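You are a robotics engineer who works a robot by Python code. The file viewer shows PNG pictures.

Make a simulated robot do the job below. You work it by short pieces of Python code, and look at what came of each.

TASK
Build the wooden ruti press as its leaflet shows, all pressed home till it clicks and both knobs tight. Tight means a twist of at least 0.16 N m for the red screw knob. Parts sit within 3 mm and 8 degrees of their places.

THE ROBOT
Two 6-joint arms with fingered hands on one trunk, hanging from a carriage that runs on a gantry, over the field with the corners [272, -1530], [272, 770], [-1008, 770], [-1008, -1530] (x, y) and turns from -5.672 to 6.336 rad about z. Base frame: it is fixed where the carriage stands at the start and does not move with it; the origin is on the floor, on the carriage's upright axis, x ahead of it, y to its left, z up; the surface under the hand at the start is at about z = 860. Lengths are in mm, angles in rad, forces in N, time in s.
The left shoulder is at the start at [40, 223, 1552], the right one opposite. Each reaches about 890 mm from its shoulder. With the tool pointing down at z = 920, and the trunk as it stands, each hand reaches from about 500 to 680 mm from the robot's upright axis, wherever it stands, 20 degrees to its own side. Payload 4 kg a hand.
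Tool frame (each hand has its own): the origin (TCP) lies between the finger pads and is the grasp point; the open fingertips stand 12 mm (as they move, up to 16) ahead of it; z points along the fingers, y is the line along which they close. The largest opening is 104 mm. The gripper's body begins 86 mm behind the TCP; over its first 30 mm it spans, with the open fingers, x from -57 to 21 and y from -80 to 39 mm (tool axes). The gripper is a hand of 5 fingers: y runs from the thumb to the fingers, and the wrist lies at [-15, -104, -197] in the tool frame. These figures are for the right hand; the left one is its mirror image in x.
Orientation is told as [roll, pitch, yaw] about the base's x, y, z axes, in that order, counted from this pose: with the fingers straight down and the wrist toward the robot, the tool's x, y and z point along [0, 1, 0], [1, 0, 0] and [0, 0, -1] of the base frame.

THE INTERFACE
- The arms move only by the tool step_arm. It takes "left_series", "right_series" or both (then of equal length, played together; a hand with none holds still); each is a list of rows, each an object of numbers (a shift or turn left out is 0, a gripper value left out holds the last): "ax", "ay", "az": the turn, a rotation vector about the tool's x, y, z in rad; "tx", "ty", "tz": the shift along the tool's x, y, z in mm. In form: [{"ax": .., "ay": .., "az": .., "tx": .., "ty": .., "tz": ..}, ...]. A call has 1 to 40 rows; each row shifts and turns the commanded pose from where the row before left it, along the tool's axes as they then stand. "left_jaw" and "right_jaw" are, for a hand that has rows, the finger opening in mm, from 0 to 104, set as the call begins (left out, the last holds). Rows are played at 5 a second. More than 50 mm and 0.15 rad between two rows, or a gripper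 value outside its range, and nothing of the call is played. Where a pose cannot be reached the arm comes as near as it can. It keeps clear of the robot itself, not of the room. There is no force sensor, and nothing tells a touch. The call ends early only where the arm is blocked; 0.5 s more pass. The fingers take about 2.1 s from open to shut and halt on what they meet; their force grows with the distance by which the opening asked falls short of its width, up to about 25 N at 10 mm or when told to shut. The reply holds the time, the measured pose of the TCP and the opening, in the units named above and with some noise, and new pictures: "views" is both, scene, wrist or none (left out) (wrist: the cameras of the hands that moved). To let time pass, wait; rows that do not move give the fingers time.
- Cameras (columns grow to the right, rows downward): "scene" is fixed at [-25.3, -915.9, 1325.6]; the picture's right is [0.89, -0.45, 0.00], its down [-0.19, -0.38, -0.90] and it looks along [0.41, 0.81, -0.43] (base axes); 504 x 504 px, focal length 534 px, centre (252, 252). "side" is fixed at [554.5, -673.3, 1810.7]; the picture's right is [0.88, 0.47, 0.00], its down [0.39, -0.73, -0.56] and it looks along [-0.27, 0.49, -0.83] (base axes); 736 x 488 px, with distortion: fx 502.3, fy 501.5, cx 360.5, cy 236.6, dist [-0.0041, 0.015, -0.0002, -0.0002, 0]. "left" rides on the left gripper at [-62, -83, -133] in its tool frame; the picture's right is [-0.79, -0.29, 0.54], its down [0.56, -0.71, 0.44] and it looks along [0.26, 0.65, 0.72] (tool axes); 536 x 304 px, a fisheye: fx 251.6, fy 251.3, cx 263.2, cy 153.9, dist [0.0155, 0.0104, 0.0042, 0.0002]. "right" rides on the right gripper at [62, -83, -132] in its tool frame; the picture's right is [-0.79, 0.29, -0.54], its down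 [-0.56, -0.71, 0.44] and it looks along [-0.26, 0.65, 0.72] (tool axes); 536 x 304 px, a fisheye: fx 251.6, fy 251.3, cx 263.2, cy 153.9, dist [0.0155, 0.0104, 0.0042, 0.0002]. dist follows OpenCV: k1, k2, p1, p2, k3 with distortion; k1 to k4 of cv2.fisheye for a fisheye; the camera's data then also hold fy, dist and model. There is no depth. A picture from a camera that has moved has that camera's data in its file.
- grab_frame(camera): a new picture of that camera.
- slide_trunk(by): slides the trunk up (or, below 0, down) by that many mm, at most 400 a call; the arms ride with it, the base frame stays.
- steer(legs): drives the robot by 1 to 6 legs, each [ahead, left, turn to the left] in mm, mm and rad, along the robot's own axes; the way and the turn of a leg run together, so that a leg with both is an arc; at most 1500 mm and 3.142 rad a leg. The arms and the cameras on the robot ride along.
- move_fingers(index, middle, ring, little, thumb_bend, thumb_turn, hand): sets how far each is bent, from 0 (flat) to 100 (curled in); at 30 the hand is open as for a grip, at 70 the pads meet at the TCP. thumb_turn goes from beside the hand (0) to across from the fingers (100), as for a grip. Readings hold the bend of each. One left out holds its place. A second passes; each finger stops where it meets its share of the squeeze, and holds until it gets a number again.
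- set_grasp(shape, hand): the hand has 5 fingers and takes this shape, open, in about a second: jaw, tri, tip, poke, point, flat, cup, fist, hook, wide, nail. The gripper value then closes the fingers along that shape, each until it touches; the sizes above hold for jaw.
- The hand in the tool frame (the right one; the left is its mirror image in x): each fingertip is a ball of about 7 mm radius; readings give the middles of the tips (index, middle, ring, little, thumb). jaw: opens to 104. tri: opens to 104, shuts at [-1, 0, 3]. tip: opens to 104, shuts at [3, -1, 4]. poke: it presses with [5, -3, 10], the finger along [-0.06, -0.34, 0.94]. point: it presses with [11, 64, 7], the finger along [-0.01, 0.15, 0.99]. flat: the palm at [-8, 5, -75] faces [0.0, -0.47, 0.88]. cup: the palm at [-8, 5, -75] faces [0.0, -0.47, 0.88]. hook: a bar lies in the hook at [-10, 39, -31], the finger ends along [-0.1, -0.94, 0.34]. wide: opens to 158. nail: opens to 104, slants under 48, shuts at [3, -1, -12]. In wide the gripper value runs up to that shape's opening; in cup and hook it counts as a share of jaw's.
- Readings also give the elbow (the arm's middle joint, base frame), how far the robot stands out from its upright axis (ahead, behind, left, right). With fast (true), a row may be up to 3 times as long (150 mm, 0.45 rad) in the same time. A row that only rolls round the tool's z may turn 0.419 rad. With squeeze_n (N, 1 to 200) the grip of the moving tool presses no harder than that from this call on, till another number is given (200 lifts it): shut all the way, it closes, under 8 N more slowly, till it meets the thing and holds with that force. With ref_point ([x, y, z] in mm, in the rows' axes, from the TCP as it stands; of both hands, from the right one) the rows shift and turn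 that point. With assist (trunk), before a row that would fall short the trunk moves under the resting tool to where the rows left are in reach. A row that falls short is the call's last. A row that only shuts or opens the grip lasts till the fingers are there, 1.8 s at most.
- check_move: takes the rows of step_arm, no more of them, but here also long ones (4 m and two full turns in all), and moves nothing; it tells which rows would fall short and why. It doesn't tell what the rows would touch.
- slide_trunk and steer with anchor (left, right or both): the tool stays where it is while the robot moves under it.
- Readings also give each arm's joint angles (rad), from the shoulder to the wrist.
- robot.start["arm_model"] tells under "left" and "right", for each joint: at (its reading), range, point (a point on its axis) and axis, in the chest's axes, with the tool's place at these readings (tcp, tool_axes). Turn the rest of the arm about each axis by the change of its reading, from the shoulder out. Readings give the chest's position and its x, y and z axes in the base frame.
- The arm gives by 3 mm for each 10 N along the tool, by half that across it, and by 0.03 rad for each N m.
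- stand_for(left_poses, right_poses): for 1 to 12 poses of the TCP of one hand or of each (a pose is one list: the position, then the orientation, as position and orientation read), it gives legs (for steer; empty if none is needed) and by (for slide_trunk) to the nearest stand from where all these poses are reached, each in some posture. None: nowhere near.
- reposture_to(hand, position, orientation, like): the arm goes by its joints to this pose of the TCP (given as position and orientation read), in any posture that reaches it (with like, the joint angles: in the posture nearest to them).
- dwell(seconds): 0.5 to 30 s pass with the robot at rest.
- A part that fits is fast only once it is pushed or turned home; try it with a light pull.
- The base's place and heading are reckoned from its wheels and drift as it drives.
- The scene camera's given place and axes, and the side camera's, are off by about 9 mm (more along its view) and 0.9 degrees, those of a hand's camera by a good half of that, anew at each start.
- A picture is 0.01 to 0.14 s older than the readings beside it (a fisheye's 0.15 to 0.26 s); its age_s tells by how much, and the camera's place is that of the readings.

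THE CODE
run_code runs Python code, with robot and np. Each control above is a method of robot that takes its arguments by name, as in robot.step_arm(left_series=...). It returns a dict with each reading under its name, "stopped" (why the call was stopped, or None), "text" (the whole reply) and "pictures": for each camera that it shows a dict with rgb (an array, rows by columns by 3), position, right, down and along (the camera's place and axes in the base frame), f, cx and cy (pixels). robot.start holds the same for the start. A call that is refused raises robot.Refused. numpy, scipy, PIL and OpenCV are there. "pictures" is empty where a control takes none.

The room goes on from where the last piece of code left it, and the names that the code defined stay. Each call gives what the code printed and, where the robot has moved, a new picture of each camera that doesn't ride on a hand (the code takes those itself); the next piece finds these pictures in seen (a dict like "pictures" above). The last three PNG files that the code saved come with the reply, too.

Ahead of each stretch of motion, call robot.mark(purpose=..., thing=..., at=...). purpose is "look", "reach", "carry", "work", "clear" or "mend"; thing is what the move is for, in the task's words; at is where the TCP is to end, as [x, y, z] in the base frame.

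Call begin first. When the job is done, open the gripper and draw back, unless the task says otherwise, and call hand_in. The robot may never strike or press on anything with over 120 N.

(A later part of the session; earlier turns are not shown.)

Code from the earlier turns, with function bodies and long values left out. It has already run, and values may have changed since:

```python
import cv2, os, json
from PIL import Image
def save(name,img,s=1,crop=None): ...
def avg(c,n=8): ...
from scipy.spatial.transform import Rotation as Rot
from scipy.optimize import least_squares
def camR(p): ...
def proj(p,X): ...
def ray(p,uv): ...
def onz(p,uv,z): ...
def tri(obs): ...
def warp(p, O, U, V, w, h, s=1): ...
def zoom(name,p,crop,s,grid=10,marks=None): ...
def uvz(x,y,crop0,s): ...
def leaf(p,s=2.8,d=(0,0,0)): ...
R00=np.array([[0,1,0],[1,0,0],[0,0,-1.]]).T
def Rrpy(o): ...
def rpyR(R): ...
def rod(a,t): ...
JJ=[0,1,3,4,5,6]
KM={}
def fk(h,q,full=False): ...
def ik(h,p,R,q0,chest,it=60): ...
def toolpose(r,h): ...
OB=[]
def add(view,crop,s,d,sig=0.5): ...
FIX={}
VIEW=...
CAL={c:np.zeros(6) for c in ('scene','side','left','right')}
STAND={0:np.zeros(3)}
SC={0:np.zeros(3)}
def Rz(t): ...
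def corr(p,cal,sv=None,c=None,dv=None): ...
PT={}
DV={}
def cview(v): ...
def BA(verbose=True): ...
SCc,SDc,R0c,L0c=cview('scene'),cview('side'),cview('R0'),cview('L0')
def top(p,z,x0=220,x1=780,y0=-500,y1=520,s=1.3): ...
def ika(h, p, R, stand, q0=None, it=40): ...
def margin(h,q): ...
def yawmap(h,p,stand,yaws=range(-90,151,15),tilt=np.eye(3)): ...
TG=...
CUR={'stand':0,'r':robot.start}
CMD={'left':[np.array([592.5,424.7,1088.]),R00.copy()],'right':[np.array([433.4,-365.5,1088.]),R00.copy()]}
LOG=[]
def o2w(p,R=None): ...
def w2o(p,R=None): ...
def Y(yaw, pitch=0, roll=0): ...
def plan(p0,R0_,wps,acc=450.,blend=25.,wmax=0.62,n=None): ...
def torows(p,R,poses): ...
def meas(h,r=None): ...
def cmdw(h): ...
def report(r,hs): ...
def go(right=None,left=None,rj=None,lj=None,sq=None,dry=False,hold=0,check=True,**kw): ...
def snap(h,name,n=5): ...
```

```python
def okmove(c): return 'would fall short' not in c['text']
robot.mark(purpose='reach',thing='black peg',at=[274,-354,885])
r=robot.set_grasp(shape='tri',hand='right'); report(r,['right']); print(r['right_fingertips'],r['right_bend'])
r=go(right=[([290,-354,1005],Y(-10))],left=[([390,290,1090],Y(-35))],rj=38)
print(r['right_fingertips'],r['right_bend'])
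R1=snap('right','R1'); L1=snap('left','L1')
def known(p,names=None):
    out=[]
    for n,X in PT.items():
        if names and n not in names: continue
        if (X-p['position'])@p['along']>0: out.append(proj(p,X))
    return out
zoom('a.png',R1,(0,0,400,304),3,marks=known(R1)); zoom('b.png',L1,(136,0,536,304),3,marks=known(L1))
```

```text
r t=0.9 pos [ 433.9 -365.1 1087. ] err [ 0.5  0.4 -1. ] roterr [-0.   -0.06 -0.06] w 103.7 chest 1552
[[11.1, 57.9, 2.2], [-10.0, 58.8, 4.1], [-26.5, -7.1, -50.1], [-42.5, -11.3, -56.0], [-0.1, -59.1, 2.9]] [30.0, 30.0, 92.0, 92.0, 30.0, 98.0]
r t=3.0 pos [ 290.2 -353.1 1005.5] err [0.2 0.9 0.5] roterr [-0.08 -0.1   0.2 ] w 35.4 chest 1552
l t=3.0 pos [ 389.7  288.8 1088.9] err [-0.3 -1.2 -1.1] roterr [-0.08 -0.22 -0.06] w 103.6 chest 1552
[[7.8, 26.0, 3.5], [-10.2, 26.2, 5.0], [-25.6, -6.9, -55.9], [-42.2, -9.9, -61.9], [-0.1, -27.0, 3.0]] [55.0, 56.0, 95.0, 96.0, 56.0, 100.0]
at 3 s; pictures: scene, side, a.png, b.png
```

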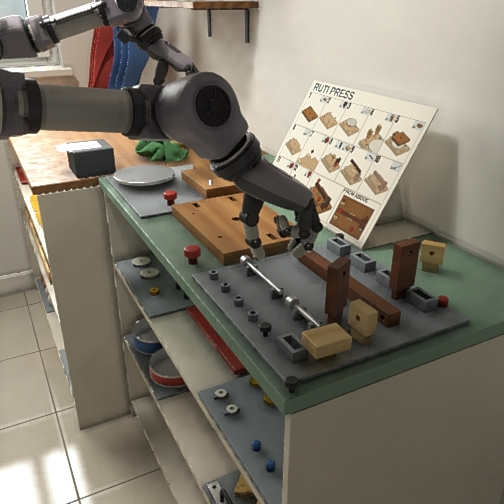

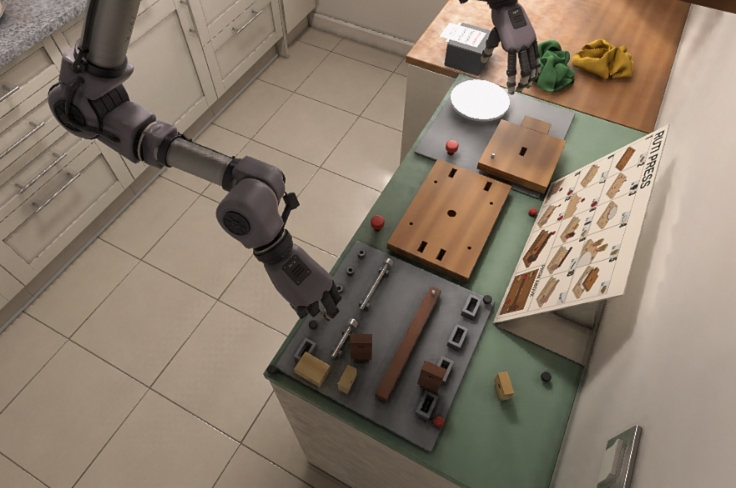

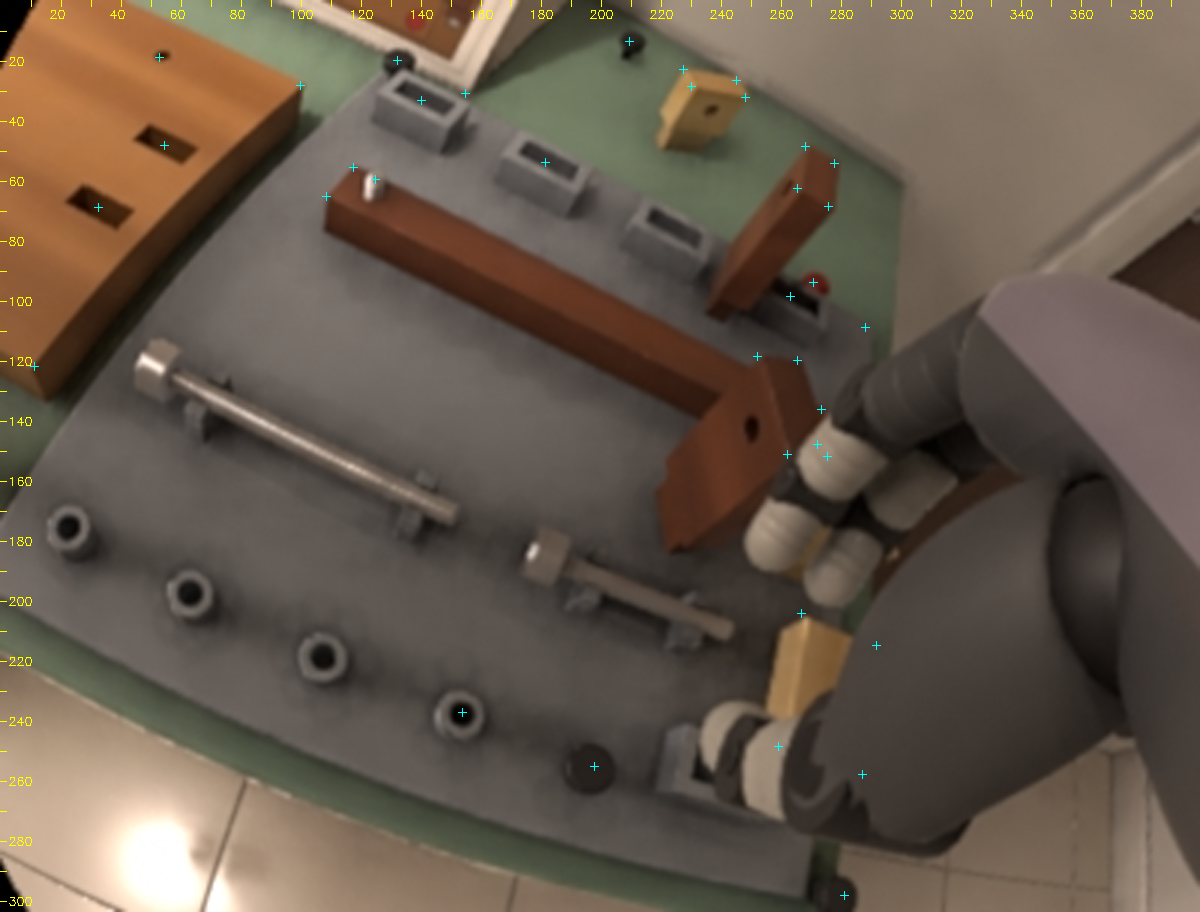

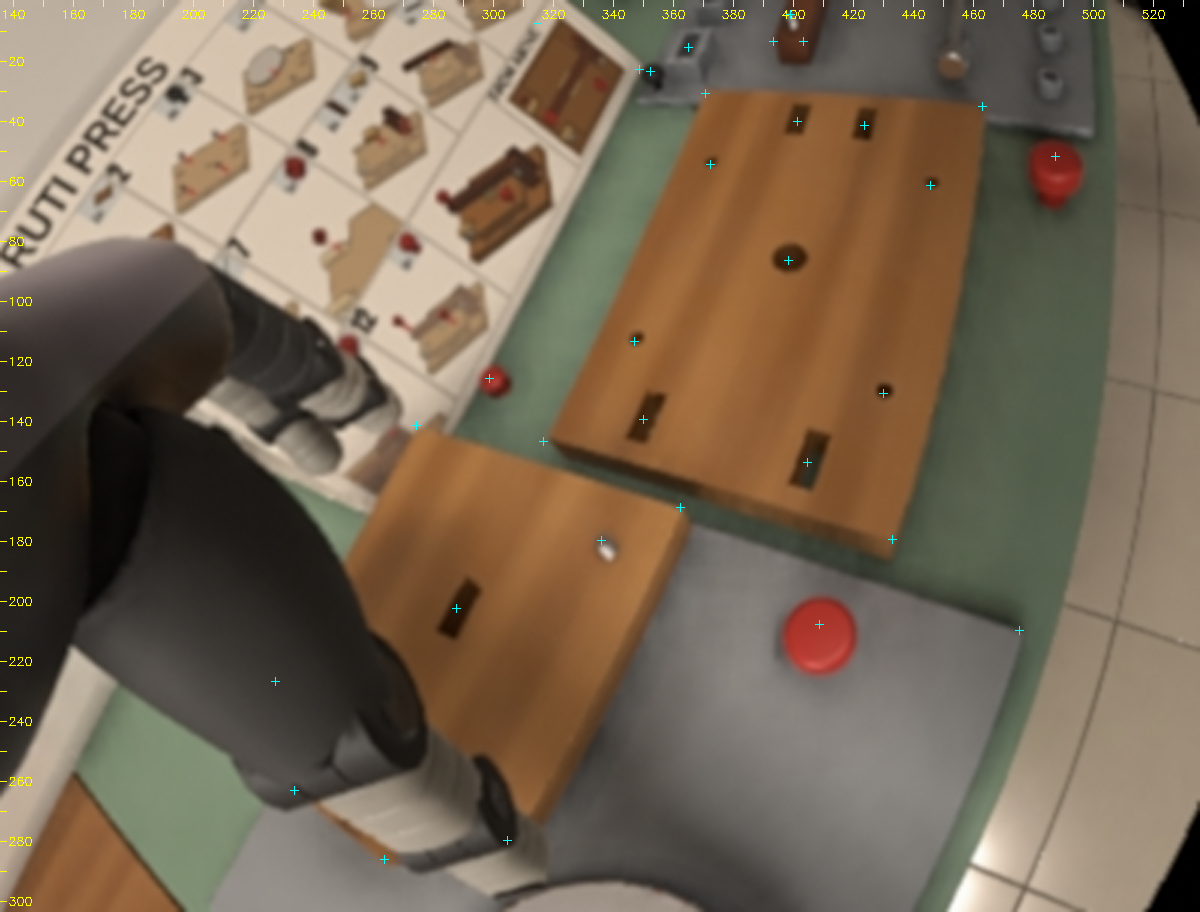

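```python
from scipy.ndimage import map_coordinates, gaussian_filter1d
P=dict(bx=413.3,by=30.7,bt=0.003,bz=888.,bw=95.,bl=141.,hx=70.,hy=70.,hr=4.,h0r=10.5,mw=6.,ml=15.,mxa=22.,mya=115.,mxb=45.,myb=115.,
 lx=497.9,ly=276.8,lt=0.,lz=905.,lw=84.,ll=84.,tw=34.,tl=126.,
 sx=538.3,sy=-165.7,sdy=-74.8,sz=887.8,sw=12.,sl=21.,siw=6.,sil=15.,rx=278.3,ry=-306.3,rdy=47.,rz=881.,rr=8.,ri=4.,
 mx0=256.,mx1=578.4,my0=-456.,my1=-128.,mz=865.,vx=458.,vy=-292.,vt=0.,vz=891.,vw=11.,vl=126.)
def seg(a,b,n): 
    t=(np.arange(n)+0.5)/n; t=0.14+0.72*t if n<8 else 0.03+0.94*t
    a=np.array(a,float); b=np.array(b,float); return a+t[:,None]*(b-a), np.tile((b-a)/np.linalg.norm(b-a),(n,1))
def cat(l): return np.vstack([a for a,b in l]),np.vstack([b for a,b in l])
def rect(cx,cy,z,w,l,nw=3,nl=5):
    c=[(cx-w,cy-l,z),(cx+w,cy-l,z),(cx+w,cy+l,z),(cx-w,cy+l,z)]
    return cat([seg(c[i],c[(i+1)%4],nl if i%2 else nw) for i in range(4)])
def circ(cx,cy,z,r,n=16):
    a=np.arange(n)*2*np.pi/n
    return np.stack([cx+r*np.cos(a),cy+r*np.sin(a),np.full(n,float(z))],1),np.stack([-np.sin(a),np.cos(a),0*a],1)
def place(e,x,y,t,z=0): Q=Rz(t); return e[0]@Q.T+[x,y,z],e[1]@Q.T
B=lambda e:place(e,P['bx'],P['by'],P['bt'],P['bz']); LD=lambda e:place(e,P['lx'],P['ly'],P['lt'],P['lz'])
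# name: (function, polarity (+1: brighter outside), colour test)
ED={'base':(lambda:B(rect(0,0,0,P['bw'],P['bl'],14,20)),0,'woodin'),'h0':(lambda:B(circ(0,0,0,P['h0r'])),1,'woodout'),
 'lid':(lambda:LD(rect(0,0,0,P['lw'],P['ll'],12,12)),0,'woodin'),'lidm':(lambda:LD(rect(0,0,0,P['mw'],P['ml'])),1,'woodout'),
 'tongue':(lambda:LD(cat([seg((P['tw'],P['ll'],0),(P['tw'],P['tl'],0),4),seg((P['tw'],P['tl'],0),(-P['tw'],P['tl'],0),6),seg((-P['tw'],P['tl'],0),(-P['tw'],P['ll'],0),4)])),0,'woodin'),
 's5o':None}
del ED['s5o']
for n,(a,b) in {'h1':(-1,-1),'h2':(1,-1),'h3':(-1,1),'h4':(1,1)}.items(): ED[n]=(lambda a=a,b=b:B(circ(a*P['hx'],b*P['hy'],0,P['hr'],12)),1,'woodout')
for n,a in {'m1':-1,'m2':1}.items(): ED[n]=(lambda a=a:B(rect(a*P['mxa'],-P['mya'],0,P['mw'],P['ml'])),1,'woodout')
for n,a in {'m3':-1,'m4':1}.items(): ED[n]=(lambda a=a:B(rect(a*P['mxb'],P['myb'],0,P['mw'],P['ml'])),1,'woodout')
for i in range(4):
    P['sx%d'%i]=538.3; P['sy%d'%i]=-165.7-74.8*i; P['rx%d'%i]=278.3; P['ry%d'%i]=-306.3+47*(3-i)
    ED['s%do'%i]=(lambda i=i:rect(P['sx%d'%i],P['sy%d'%i],P['sz'],P['sw'],P['sl']),-1,'grey')
    ED['s%di'%i]=(lambda i=i:rect(P['sx%d'%i],P['sy%d'%i],P['sz'],P['siw'],P['sil']),1,'grey')
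    ED['r%di'%i]=(lambda i=i:circ(P['rx%d'%i],P['ry%d'%i],P['rz'],P['ri'],12),1,'grey')
def ctest(kind,cin,cout):
    wood=lambda c:(c[:,0]>1.22*c[:,1])&(c[:,1]>1.2*c[:,2])&(c[:,0]>60)
    grey=lambda c:(np.abs(c[:,0]-c[:,1])<0.17*c[:,1]+4)&(np.abs(c[:,2]-c[:,1])<0.17*c[:,1]+4)
    if kind=='woodin': return wood(cin)
    if kind=='woodout': return wood(cout)
    if kind=='grey': return grey(cin)&grey(cout)
    if callable(kind): return kind(cin,cout)
    return np.ones(len(cin),bool)
def measure(p,X,T,pol=0,kind=None,w=2.5,thr=4.,off=2.):
    img=p.get('_f')
    if img is None: img=p['_f']=p['rgb'].astype(np.float32)
    H,W_=img.shape[:2]; uv=proj(p,X); t=proj(p,X+0.2*T)-uv; t/=np.linalg.norm(t,axis=1)[:,None]+1e-12; n=np.stack([-t[:,1],t[:,0]],1)
    s=np.arange(-w-1.5,w+1.51,0.25); pts=uv[:,None]+s[None,:,None]*n[:,None]
    prof=sum(np.stack([map_coordinates(img[...,c],[pts[...,1]+d*t[:,1:2],pts[...,0]+d*t[:,0:1]],order=1,mode='nearest') for c in range(3)],-1) for d in (-.6,0,.6))/3
    g=gaussian_filter1d(prof,2.2,axis=1,order=1)*4
    m=np.linalg.norm(g,axis=2)/1.732 if pol==0 else pol*g.mean(2)
    mm=m*np.exp(-0.5*(s/(1.3*w))**2); pk=np.zeros_like(m,bool); pk[:,1:-1]=(m[:,1:-1]>=m[:,:-2])&(m[:,1:-1]>m[:,2:]); pk&=np.abs(s)<=w
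    k=np.clip(np.argmax(np.where(pk,mm,-1e9),1),1,len(s)-2); i=np.arange(len(X))
    a,b,c=m[i,k-1],m[i,k],m[i,k+1]; d=s[k]+0.25*np.clip(0.5*(a-c)/np.minimum(a-2*b+c,-1e-6),-1,1)
    e=uv+d[:,None]*n
    col=lambda q:np.stack([map_coordinates(img[...,c],[q[:,1],q[:,0]],order=1,mode='nearest') for c in range(3)],-1)
    ok=pk.any(1)&(b>thr)&(uv[:,0]>4)&(uv[:,0]<W_-5)&(uv[:,1]>4)&(uv[:,1]<H-5)&((X-p['position'])@p['along']>20)&ctest(kind,col(e-off*n),col(e+off*n))
    if p.get('model')=='fisheye': ok&=np.hypot(uv[:,0]-p['cx'],uv[:,1]-p['cy'])<272
    return ok,e,n
EO={}
def collect(v,names=None,w=2.5,minfrac=0.45):
    p=cview(v); o=[]
    for k in (names or ED):
        f,pol,kind=ED[k][:3]; X,T=f(); ok,e,n=measure(p,X,T,pol,kind,w)
        if ok.sum()>=(min(6,len(X)*minfrac) if k in('base','lid','mat') else len(X)*minfrac): o.append((k,np.where(ok)[0],e[ok],n[ok]))
    EO[v]=o; return o
def show(name,v,crop=None,s=3,extra=()):
    p=cview(v) if isinstance(v,str) else v; H,W_=p['rgb'].shape[:2]; crop=crop or (0,0,W_,H); im=zoom(None,p,crop,s,grid=20)
    f=lambda q:(int(round((q[0]-crop[0]+.5)*s-.5)),int(round((q[1]-crop[1]+.5)*s-.5)))
    for k,i,e,n in (EO.get(v,[]) if isinstance(v,str) else []):
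        for a,b in zip(proj(p,ED[k][0]()[0][i]),e):
            cv2.circle(im,f(a),1,(0,255,255) if np.linalg.norm(a-b)<1 else (255,0,255),-1)
    for X in extra:
        for a in proj(p,np.atleast_2d(X)): cv2.circle(im,f(a),1,(0,255,0),-1)
    if name: Image.fromarray(im).save(name)
    return im
for v in ('R1','L1'): print(v,[(k,len(i)) for k,i,e,n in collect(v,w=3)])
show('a.png','R1',(0,0,400,304)); show('b.png','L1',(136,0,536,304))
```

```text
R1 [('base', 21), ('h2', 12), ('m1', 16), ('m2', 16), ('s0o', 16), ('s0i', 16), ('r0i', 9), ('s1o', 12), ('s1i', 16), ('s2o', 14), ('s2i', 16), ('r2i', 11), ('s3i', 8), ('r3i', 12)]
L1 [('base', 68), ('h0', 16), ('lid', 30), ('lidm', 16), ('h1', 12), ('h2', 12), ('h3', 12), ('h4', 12), ('m1', 16), ('m2', 16), ('m3', 16), ('m4', 16), ('s0o', 14), ('s0i', 16), ('r0i', 9), ('r1i', 12)]
at 3 s; pictures: a.png, b.png
```

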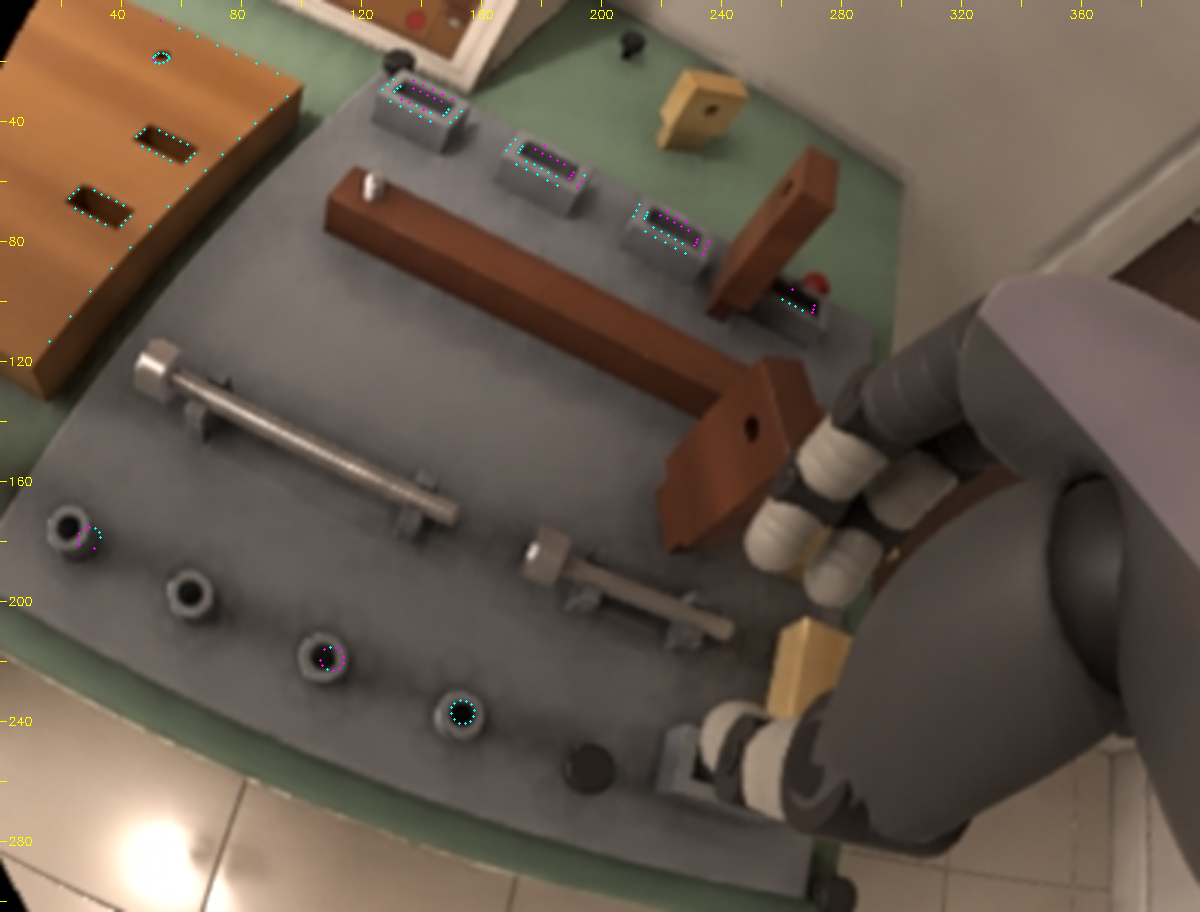

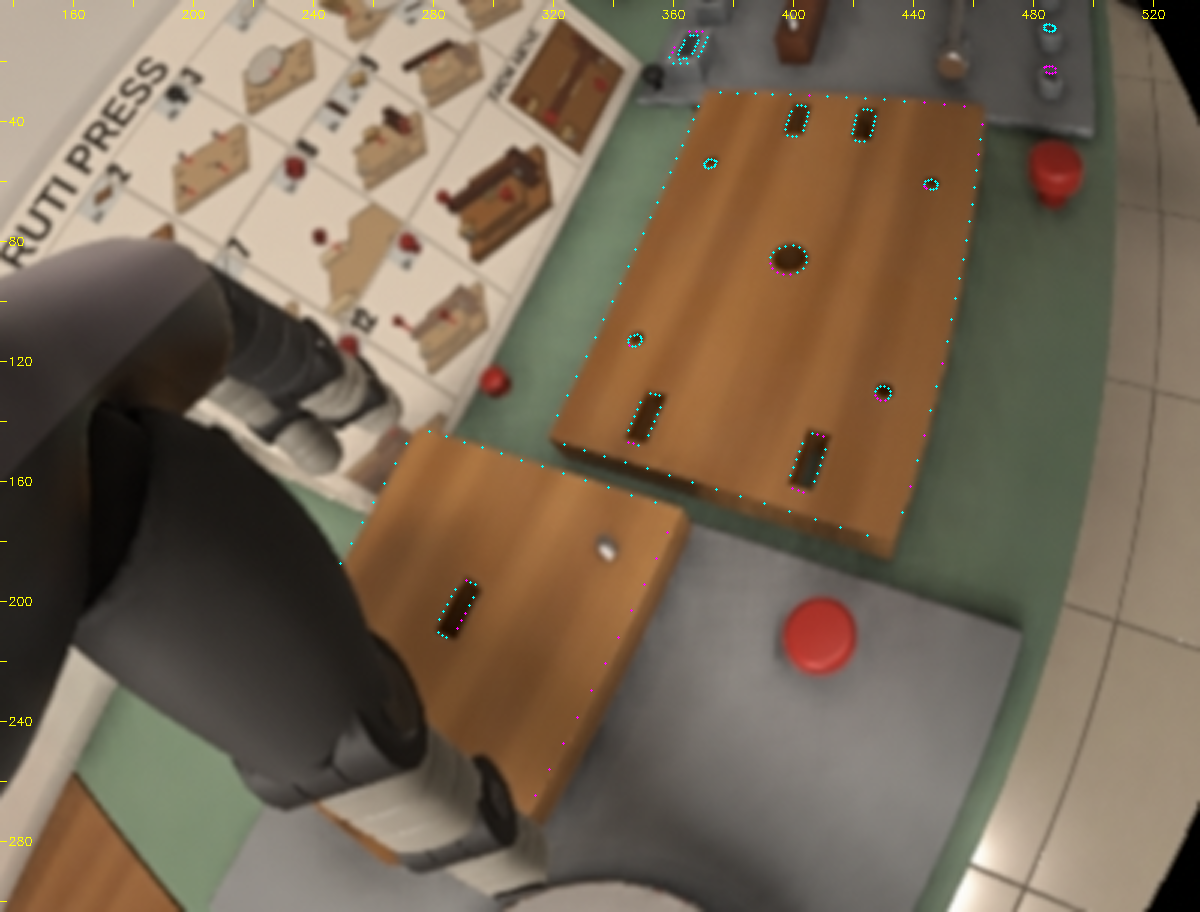

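```python
for i,u in enumerate(((69,527),(190,593),(323,657),(461,714))):
    q=onz(R1,uvz(*u,(0,0),3),881); P['rx%d'%i],P['ry%d'%i]=q[:2]; print(q)
sc1=avg('scene'); sd1=avg('side')
VIEW['scene1']=dict(p=sc1,cam='scene',stand=None); VIEW['side1']=dict(p=sd1,cam='side',stand=None)
r=go(right=[([274,-354,915],Y(-15))])
R2=snap('right','R2')
zoom('a.png',R2,(0,0,400,304),3,marks=known(R2))
```

```text
[ 278.28  -156.818  881.   ]
[ 277.906 -206.61   881.   ]
[ 277.555 -256.475  881.   ]
[ 277.368 -306.117  881.   ]
r t=4.5 pos [ 275.5 -354.4  913.4] err [ 1.5 -0.4 -1.6] roterr [ 0.2   0.07 -0.13] w 35.6 chest 1552
at 5 s; pictures: scene, side, a.png
```

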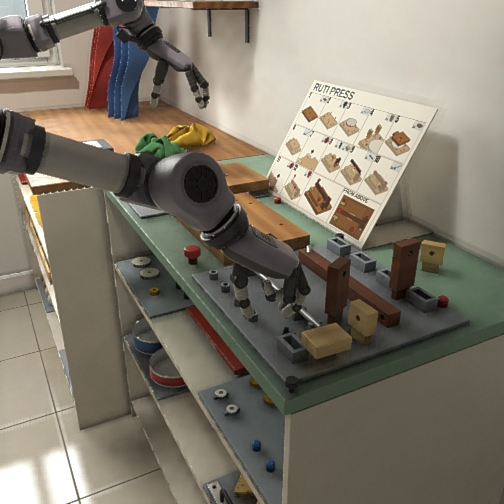

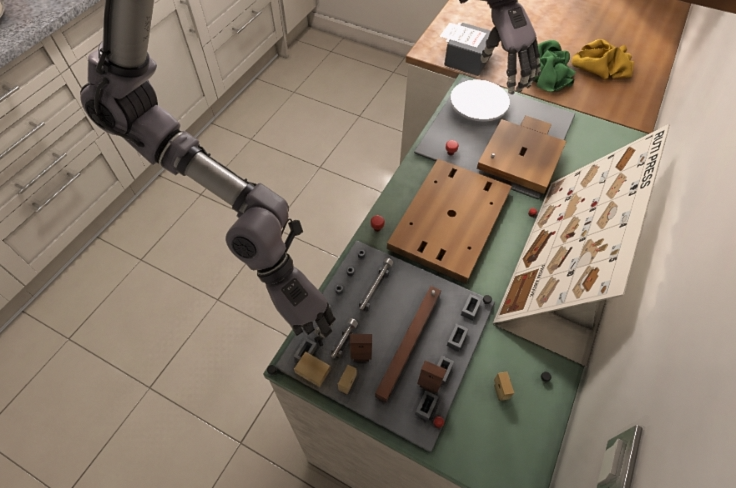

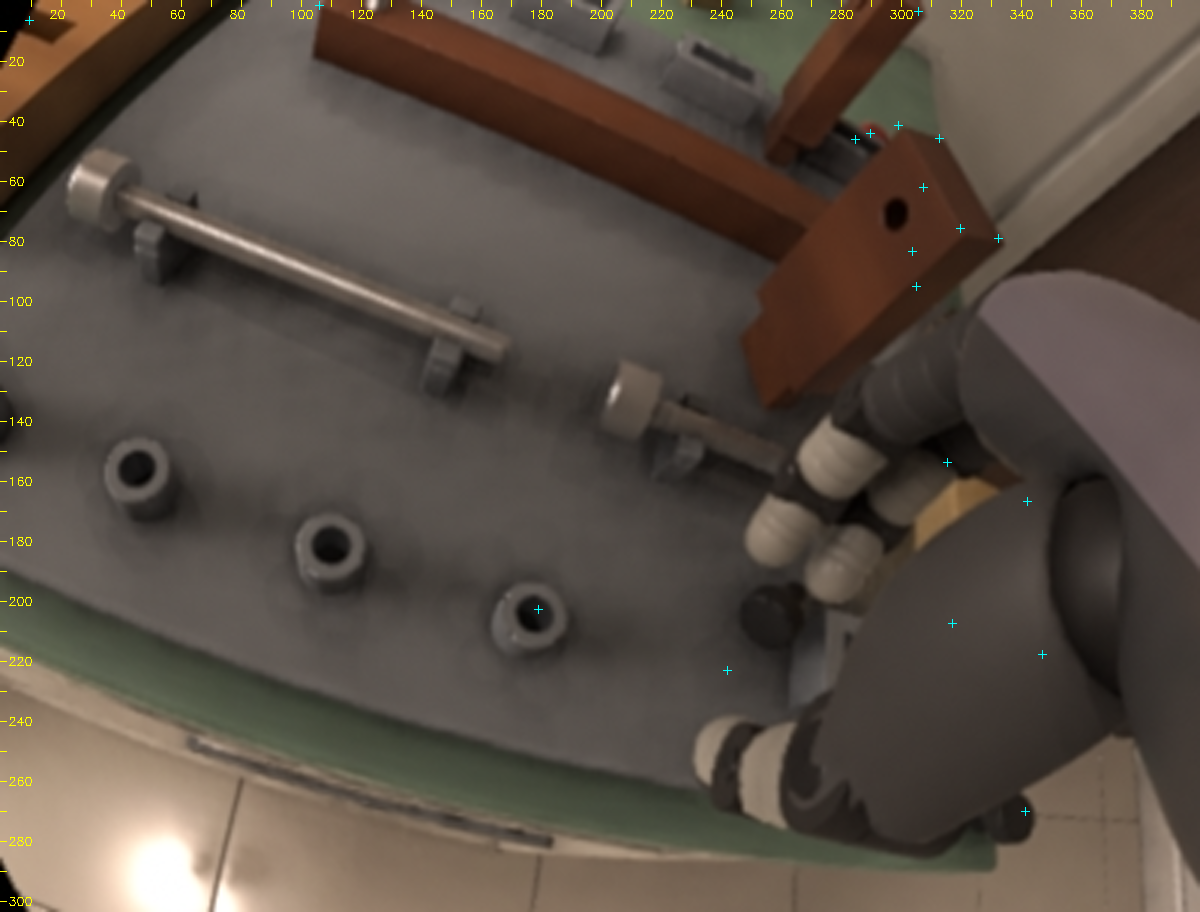

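```python
sc2=avg('scene'); sd2=avg('side')
def gam(im,g=0.6): return (255*(im/255.)**g).astype(np.uint8)
Image.fromarray(np.hstack([gam(zoom(None,sc1,(225,280,325,370),7)),gam(zoom(None,sc2,(225,280,325,370),7))])).save('a.png')
Image.fromarray(np.hstack([gam(zoom(None,R2,(215,165,315,255),7)),gam(zoom(None,sd2,(270,290,370,380),7))])).save('b.png')
print(CUR['r']['right_fingertips'])
```

```text
[[7.8, 26.0, 3.5], [-10.2, 26.2, 5.0], [-25.6, -6.9, -55.9], [-42.2, -9.9, -61.9], [0.2, -26.3, 3.4]]
at 5 s; pictures: a.png, b.png
```

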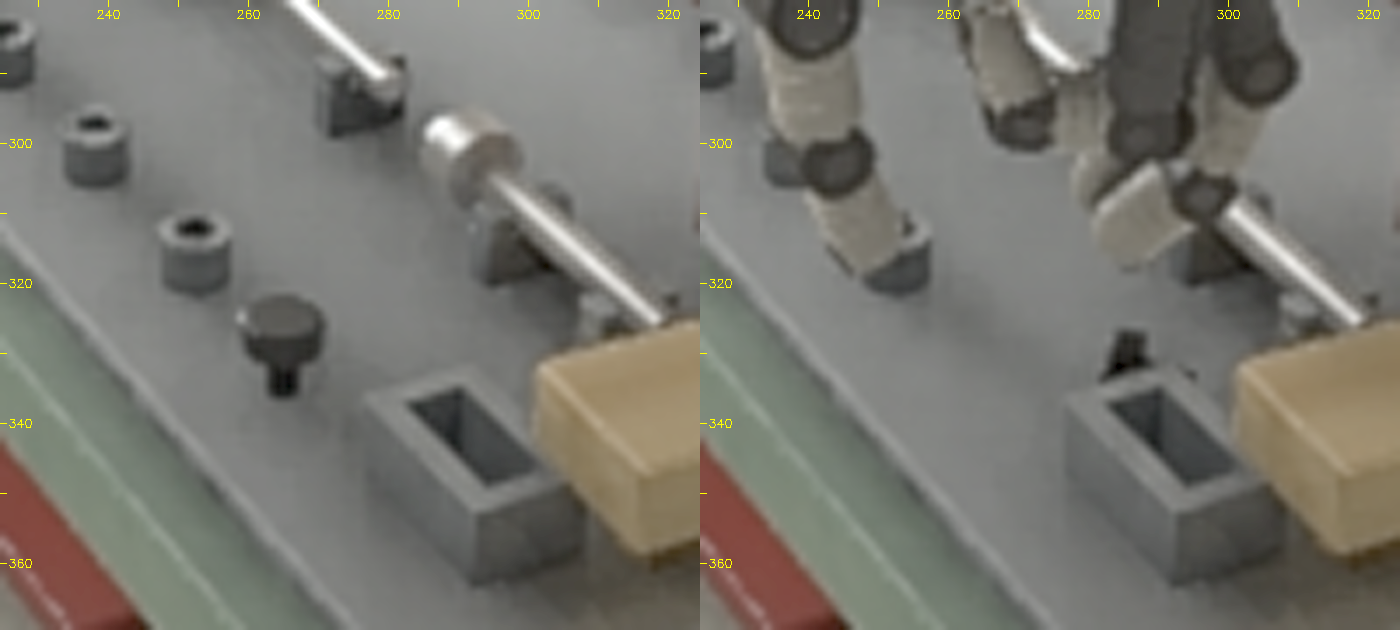

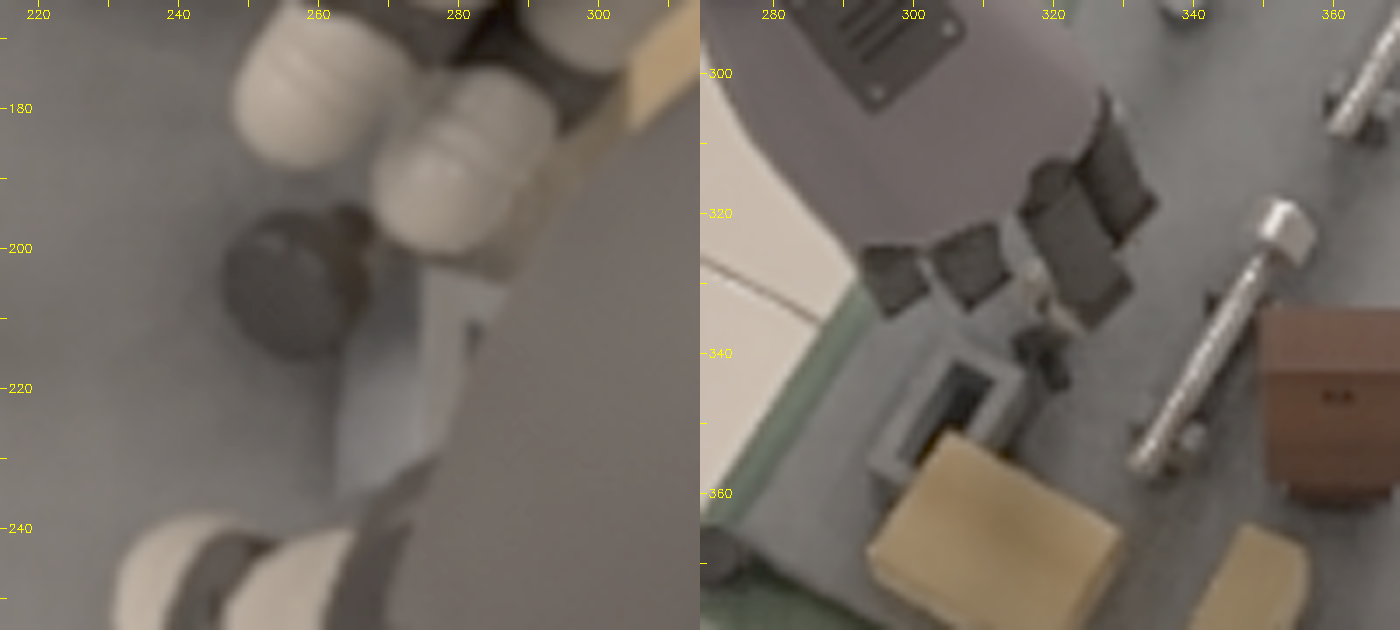

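```python
for c in CAL: P['eb_'+c]=0.
PRI={}   # extra priors: name -> (mean, sigma)
def solve(pn=(),cams=(),stands=(),dvs=(),views=None,pts=False,extra=None,sig=0.45,verbose=True):
    views=views or [v for v in EO]
    x0=np.concatenate([[P[n] for n in pn]]+[CAL[c] for c in cams]+[STAND[s] for s in stands]+[DV.get(v,np.zeros(6)) for v in dvs]).astype(float)
    p0=np.array([P[n] for n in pn])
    def unpack(x):
        i=len(pn)
        for n,a in zip(pn,x): P[n]=float(a)
        for c in cams: CAL[c]=x[i:i+6].copy(); i+=6
        for s in stands: STAND[s]=x[i:i+3].copy(); i+=3
        for v in dvs: DV[v]=x[i:i+6].copy(); i+=6
    def res(x):
        unpack(x); r=[]; G={}
        for v in views:
            if not EO.get(v): continue
            Xs=[];E=[];N=[];Pl=[]
            for k,i,e,n in EO[v]:
                if k not in G: G[k]=ED[k][0]()[0]
                Xs.append(G[k][i]); E.append(e); N.append(n); Pl.append(np.full(len(i),ED[k][1]))
            d=((proj(cview(v),np.vstack(Xs))-np.vstack(E))*np.vstack(N)).sum(1)+np.concatenate(Pl)*P['eb_'+VIEW[v]['cam']]
            r.append(d/sig)
        if pts:
            for v,n,uv,s in OB:
                if n in FIX: r.append((proj(cview(v),FIX[n])-uv)/(s*(2.5 if VIEW[v]['stand'] is not None else 1)))
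        for c in cams:
            k=1 if c in('scene','side') else 0.55
            r.append(CAL[c]/(k*np.array([6,6,12,.011,.011,.011])))
        for s in stands: r.append((STAND[s]-SP.get(s,0))/[8,8,.012])
        for v in dvs: r.append(DV[v]/[.25,.25,.25,.0007,.0007,.0007])
        if len(pn): r.append((x[:len(pn)]-p0)/30.)
        for n in pn:
            if n in PRI: r.append([(P[n]-PRI[n][0])/PRI[n][1]])
        if extra: r.append(extra())
        return np.concatenate(r)
    s=least_squares(res,x0,loss='cauchy',f_scale=1.5,x_scale='jac',max_nfev=25); r=res(s.x)
    try: sd_=np.sqrt(np.diag(np.linalg.inv(s.jac.T@s.jac)))
    except Exception: sd_=0*s.x
    if verbose:
        print('n',len(r),'med|r| px %.2f'%(np.median(np.abs(r))*sig),' '.join('%s=%.3g(%.2g)'%(n,P[n],e) if abs(P[n])<10 else '%s=%.1f(%.2g)'%(n,P[n],e) for n,e in zip(pn,sd_)))
        for c in cams: print(c,CAL[c][:3].round(2),np.degrees(CAL[c][3:]).round(2))
        for s_ in stands: print('stand',s_,STAND[s_][:2].round(2),np.degrees(STAND[s_][2]).round(3))
    return s
SP={}
for c in CAL: PRI['eb_'+c]=(0,0.3)
views=['scene1','side1','R0','L0','R1','L1','R2']
MAP=[n for n in P if n[:2] in('bx','by','bt','bz','bw','bl','hx','hy','hr','h0','mw','ml','lx','ly','lt','lz','lw','ll','tw','tl','sz','sw','sl','si','rz','ri','eb') or n in('mxa','mya','mxb','myb') or (n[:2] in('sx','sy','rx','ry') and n[-1].isdigit())]
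for w in (3,2,1.5):
    for v in views: collect(v,w=w)
    s=solve(MAP,list(CAL),(),[v for v in views if VIEW[v]['stand'] is not None],views,pts=True,verbose=w<2)
for v in DV: print(v,DV[v][:3].round(2),np.degrees(DV[v][3:]).round(2))
```

```text
n 1605 med|r| px 0.09 bx=412.4(0.57) by=30.1(0.55) bt=0.00119(0.0012) bz=887.4(0.66) bw=95.4(0.15) bl=142.1(0.2) hx=70.0(0.14) hy=69.9(0.17) hr=4.22(0.16) h0r=10.4(0.22) mw=6.45(0.13) ml=15.4(0.16) mxa=22.1(0.11) mya=114.9(0.23) mxb=45.0(0.14) myb=115.0(0.26) lx=497.0(0.54) ly=277.2(0.59) lt=0.00314(0.0022) lz=902.9(0.7) lw=85.3(0.16) ll=85.2(0.2) tw=35.5(0.34) tl=127.6(0.46) sz=887.6(0.65) sw=12.6(0.16) sl=21.6(0.17) siw=7.32(0.16) sil=16.3(0.16) rz=880.4(0.71) ri=4.62(0.084) sx0=537.7(0.62) sy0=-166.4(0.66) rx0=277.1(0.73) ry0=-156.7(0.62) sx1=537.8(0.66) sy1=-241.3(0.68) rx1=277.2(0.75) ry1=-206.8(0.62) sx2=537.8(0.72) sy2=-316.2(0.72) rx2=277.2(0.78) ry2=-256.6(0.64) sx3=538.1(0.76) sy3=-391.5(0.77) rx3=277.1(0.81) ry3=-306.5(0.68) eb_scene=-0.234(0.05) eb_side=-0.236(0.061) eb_left=-0.309(0.072) eb_right=-0.317(0.078)
scene [-15.03  12.77 -10.47] [-0.4   0.81  0.16]
side [ 2.9  -0.51 -2.58] [-0.09 -0.18  0.27]
left [-4.94  2.58  0.45] [-0.08 -0.1   0.27]
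right [ 4.75 -5.13  3.  ] [-0.16 -0.2   0.8 ]
R0 [ 0.14 -0.12  0.22] [-0.01 -0.05 -0.01]
L0 [-0.02 -0.01  0.05] [-0.    0.   -0.02]
R1 [ 0.04  0.31 -0.51] [ 0.04  0.04 -0.01]
L1 [ 0.03  0.01 -0.04] [ 0.   -0.    0.02]
R2 [-0.15 -0.05  0.03] [-0.01  0.    0.02]
at 5 s; pictures: none, as the robot has not moved
```

```python
from scipy.spatial import ConvexHull
from matplotlib.path import Path as MPath
```

```text
Traceback (most recent call last):
  File "code18", line 3, in <module>
    from matplotlib.path import Path as MPath
ModuleNotFoundError: No module named 'matplotlib'
at 5 s; pictures: none, as the robot has not moved
```

```python
from scipy.spatial import ConvexHull
def cyl(r,z0,z1,n=24,x=0,y=0):
    a=np.arange(n)*2*np.pi/n; c=np.stack([x+r*np.cos(a),y+r*np.sin(a)],1)
    return np.vstack([np.c_[c,np.full(n,z0)],np.c_[c,np.full(n,z1)]])
def box(w,l,z0,z1,x=0,y=0): return np.array([[x+a*w,y+b*l,z] for z in(z0,z1) for a in(-1,1) for b in(-1,1)],float)
OBJ={}
POSE=lambda o:[o+'.'+k for k in('x','y','z','t','a','b')]
def setobj(o,shape,x,y,z,t=0,a=0,b=0,kind=None,pol=0):
    OBJ[o]=(shape,pol,kind)
    for n,v in zip(POSE(o),(x,y,z,t,a,b)): P[n]=float(v)
def opose(o):
    x,y,z,t,a,b=[P[n] for n in POSE(o)]; return np.array([x,y,z]),Rz(t)@rod([0,1,0],b)@rod([1,0,0],a)
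def verts(o): c,R=opose(o); return [V@R.T+c for V in OBJ[o][0]()]
def outline(o,v,step=2.,reject=None):
    p=cview(v); Vs=verts(o); U=[proj(p,V) for V in Vs]; Hs=[ConvexHull(u) for u in U]; off=np.cumsum([0]+[len(V) for V in Vs]); S=[]
    for k,(u,Hh) in enumerate(zip(U,Hs)):
        idx=Hh.vertices[::-1]; carry=step/2
        for i,j in zip(idx,np.roll(idx,-1)):
            L=np.linalg.norm(u[j]-u[i])
            while carry<L:
                f=carry/L; q=u[i]+f*(u[j]-u[i]); carry+=step
                if len(u)==8 and min(f,1-f)*L<1.5: continue
                if any(m!=k and (Hs[m].equations[:,:2]@q+Hs[m].equations[:,2]).max()<1.2 for m in range(len(U))): continue
                if reject and reject(q): continue
                S.append((off[k]+i,off[k]+j,f))
            carry-=L
    if not S: return None
    S=np.array(S); I,J,F=S[:,0].astype(int),S[:,1].astype(int),S[:,2:3]
    def fn():
        V=np.vstack(verts(o)); T=V[J]-V[I]; return V[I]+F*T,T/np.linalg.norm(T,axis=1)[:,None]
    return fn
def ocollect(o,v,w=2.5,thr=3.,reject=None):
    k=o+'@'+v; fn=outline(o,v,reject=reject); old=[e for e in EO.get(v,[]) if e[0]!=k]
    if fn is None: EO[v]=old; return 0
    XD[k]=(fn,OBJ[o][1],OBJ[o][2]); ok,e,n=measure(cview(v),*fn(),OBJ[o][1],OBJ[o][2],w,thr)
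    EO[v]=old+([(k,np.where(ok)[0],e[ok],n[ok])] if ok.any() else []); return ok.sum()
class EDict(dict):
    def __missing__(s,k): return XD[k]
XD={}; ED=EDict(ED)
def ofit(objs,pn,ws=(3,2,1.5),reject=None,verbose=True,**kw):
    # objs: {object:[views]}
    vs=sorted({v for l in objs.values() for v in l}); keep={v:EO.get(v,[]) for v in vs}
    for w in ws:
        for v in vs: EO[v]=[]
        cnt={o+'@'+v:int(ocollect(o,v,w,reject=(reject or {}).get(v))) for o,l in objs.items() for v in l}
        s=solve(pn,views=vs,verbose=verbose and w==ws[-1],**kw)
    if verbose: print(cnt)
    for v in vs: LAST[v]=EO[v]; EO[v]=keep[v]
LAST={}
def oshow(name,items,half=25,s=8,g=0.7):
    ims=[]
    for o,v in items:
        p=cview(v); H,W_=p['rgb'].shape[:2]; V=np.vstack(verts(o)); c=proj(p,V.mean(0))
        x0=int(np.clip(c[0]-half,0,W_-2*half)); y0=int(np.clip(c[1]-half,0,H-2*half))
        im=gam(zoom(None,p,(x0,y0,x0+2*half,y0+2*half),s,grid=0),g); fn=outline(o,v)
        for a in proj(p,fn()[0]): cv2.circle(im,(int(round((a[0]-x0+.5)*s-.5)),int(round((a[1]-y0+.5)*s-.5))),1,(0,255,0),-1)
        cv2.putText(im,'%s %s %d,%d'%(o,v,x0,y0),(4,12),0,0.4,(255,255,0)); ims.append(im)
    n=max(1,1400//ims[0].shape[1])
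    if len(ims)>n: ims+= [0*ims[0]]*(-len(ims)%n)
    Image.fromarray(np.vstack([np.hstack(ims[i:i+n]) for i in range(0,len(ims),n)])).save(name)
P.update(pR=8.5,pr=3.7,ph=8.,pL=20.)
pegshape=lambda:[cyl(P['pR'],-P['ph'],0),cyl(P['pr'],-P['pL'],-P['ph'])]   # origin: top of the head
dark=lambda ci,co:(ci.mean(1)<75)&(np.abs(ci[:,0]-ci[:,1])<14)
for o,x in {'pa':(273.5,-354,886),'pb':(249,-468,880),'pc':(561,-137,886),'pd':(716,-234,880)}.items(): setobj(o,pegshape,*x,kind=dark,pol=1)
VIEW['scene2']=dict(p=sc2,cam='scene',stand=None); VIEW['side2']=dict(p=sd2,cam='side',stand=None)
ofit({'pa':['scene1','side','R1'],'pb':['scene1','side1','R1'],'pd':['side1','R0','R1'],'pc':['side1','R0','L1','R1']},[o+'.'+k for o in('pa','pb','pc','pd') for k in 'xyz']+['pR','pr','ph','pL'])
oshow('a.png',[('pa','scene1'),('pa','R1'),('pb','scene1'),('pb','side1'),('pd','side1'),('pd','R0'),('pd','R1'),('pc','side1'),('pc','R0'),('pc','L1')],14,10)
```

```text
n 208 med|r| px 0.10 pa.x=273.0(0.13) pa.y=-353.7(0.15) pa.z=886.0(0.31) pb.x=249.1(0.24) pb.y=-467.6(0.26) pb.z=877.8(0.31) pc.x=560.9(0.25) pc.y=-137.6(0.23) pc.z=886.3(0.35) pd.x=715.5(0.34) pd.y=-235.5(0.26) pd.z=878.6(0.48) pR=9.19(0.098) pr=3.77(0.32) ph=6.1(0.48) pL=17.8(0.49)
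{'pa@scene1': 20, 'pa@side': 12, 'pa@R1': 29, 'pb@scene1': 21, 'pb@side1': 11, 'pb@R1': 9, 'pd@side1': 13, 'pd@R0': 13, 'pd@R1': 13, 'pc@side1': 11, 'pc@R0': 15, 'pc@L1': 12, 'pc@R1': 13}
at 5 s; pictures: a.png
```

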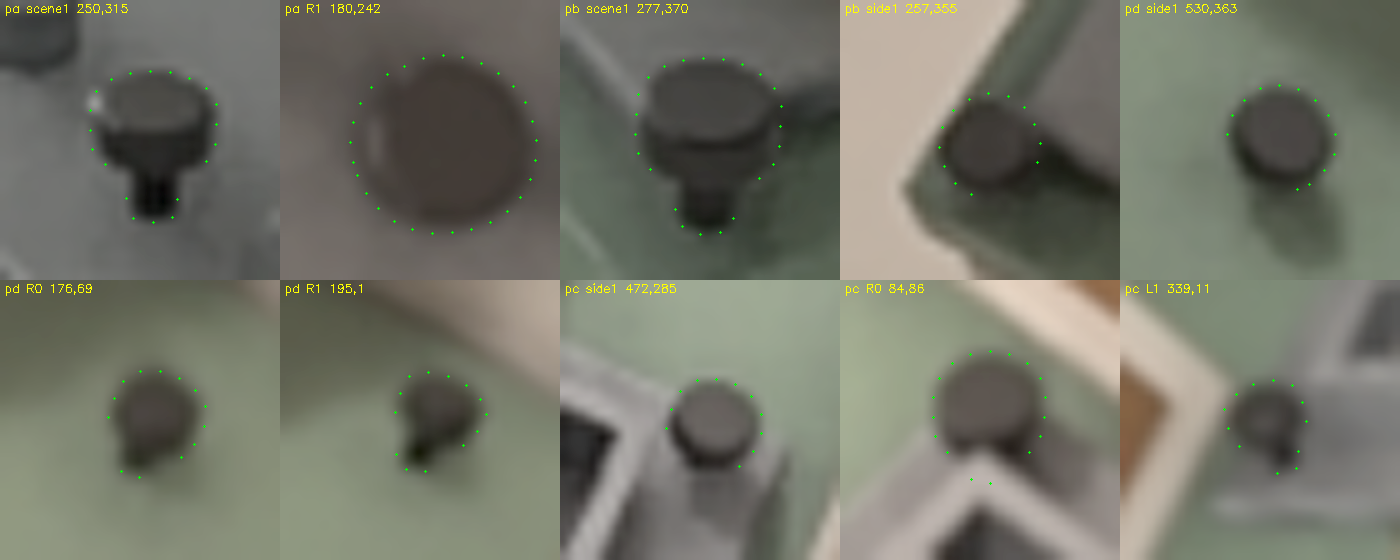

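```python
P.update(pR=9.,pr=3.7,ph=7.2,pL=18.)
R2=cview('R2'); S2=cview('scene2'); D2=cview('side2')
print(tri([(R2,(256,205.5)),(D2,(317,339.5)),(S2,(285,333.5))]))
print('stem',tri([(R2,(265,197)),(D2,(321,344))]), onz(S2,(295,333),876))
for b0 in (90,63):
    setobj('pa',pegshape,293,-371,878,np.radians(140),0,np.radians(b0),kind=dark,pol=1)
    rej={'scene2':lambda q:q[1]>333-(q[0]-282)*0.2,'side2':lambda q:q[0]<316 and q[1]>341 or q[1]<337}
    ofit({'pa':['R2','scene2','side2']},['pa.x','pa.y','pa.z','pa.t','pa.b'],ws=(4,3,2,1.5),reject=rej)
    print(np.degrees([P['pa.t'],P['pa.b']]),np.vstack(verts('pa'))[:,2].min())
oshow('a.png',[('pa','R2'),('pa','scene2'),('pa','side2')],20,11)
P.update(s5x=285.,s5y=-405.)
ED['s5o']=(lambda:rect(P['s5x'],P['s5y'],P['sz'],P['sw'],P['sl']),-1,'grey'); ED['s5i']=(lambda:rect(P['s5x'],P['s5y'],P['sz'],P['siw'],P['sil']),1,'grey')
print(tri([(S2,(291.5,341.5)),(D2,(305,348))]))
```

```text
(array([ 295.989, -373.204,  875.067]), [array([1.5, 1.3]), array([ 0.9, -0.7]), array([0.2, 0.6])])
stem (array([ 307.   , -379.736,  875.319]), [array([-0.1, -0.1]), array([-0.1,  0. ])]) [ 309.299 -378.483  876.   ]
n 55 med|r| px 0.19 pa.x=293.6(0.19) pa.y=-369.5(0.21) pa.z=876.6(0.43) pa.t=2.48(0.021) pa.b=1.44(0.03)
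{'pa@R2': 34, 'pa@scene2': 7, 'pa@side2': 9}
[142.209  82.723] 866.7771671182096
n 55 med|r| px 0.19 pa.x=293.6(0.2) pa.y=-369.5(0.2) pa.z=876.7(0.43) pa.t=2.48(0.021) pa.b=1.44(0.029)
{'pa@R2': 34, 'pa@scene2': 8, 'pa@side2': 8}
[142.184  82.24 ] 866.811950918998
(array([ 286.734, -404.663,  885.124]), [array([-0.2, -0.1]), array([0. , 0.2])])
at 5 s; pictures: a.png
```

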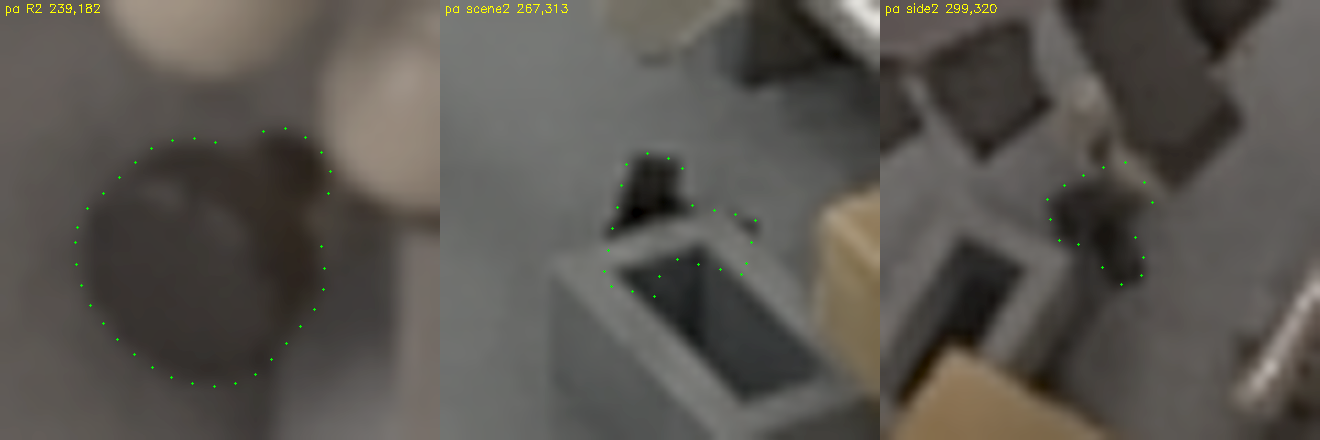

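```python
def tcp_for(X,R,loc): return np.asarray(X,float)-R@np.asarray(loc,float)
def tipsw(h,r=None):
    r=r or CUR['r']; p,R=meas(h,r); return p+np.array(r[h+'_fingertips'])@R.T
def ballpts(p,C,r=7.,n=20):
    d=C-p['position']; d/=np.linalg.norm(d); u=np.cross(d,[0,0,1.]); u/=np.linalg.norm(u); v=np.cross(d,u); a=np.arange(n)*2*np.pi/n
    return C+r*(np.cos(a)[:,None]*u+np.sin(a)[:,None]*v)
Rb=Y(-30); pb=np.array([P['pb.x'],P['pb.y'],878.]); G=tcp_for(pb,Rb,[-1.3,1,1.])
robot.mark(purpose='reach',thing='black peg',at=G.round().tolist())
r=go(right=[([268,-385,928],Y(-19),160),(G+[0,0,48],Rb,160),(G+[0,0,16],Rb,55)])
R3=snap('right','R3')
show('a.png','R3',(130,100,400,304),4,extra=[ballpts(R3,c) for c in tipsw('right')[[0,1,4]]]+[outline('pb','R3')()[0]])
```

```text
r t=6.9 pos [ 250.1 -465.   894.1] err [ 1.2  1.  -0.9] roterr [-0.09  0.18  0.26] w 35.6 chest 1552
at 7 s; pictures: scene, side, a.png
```

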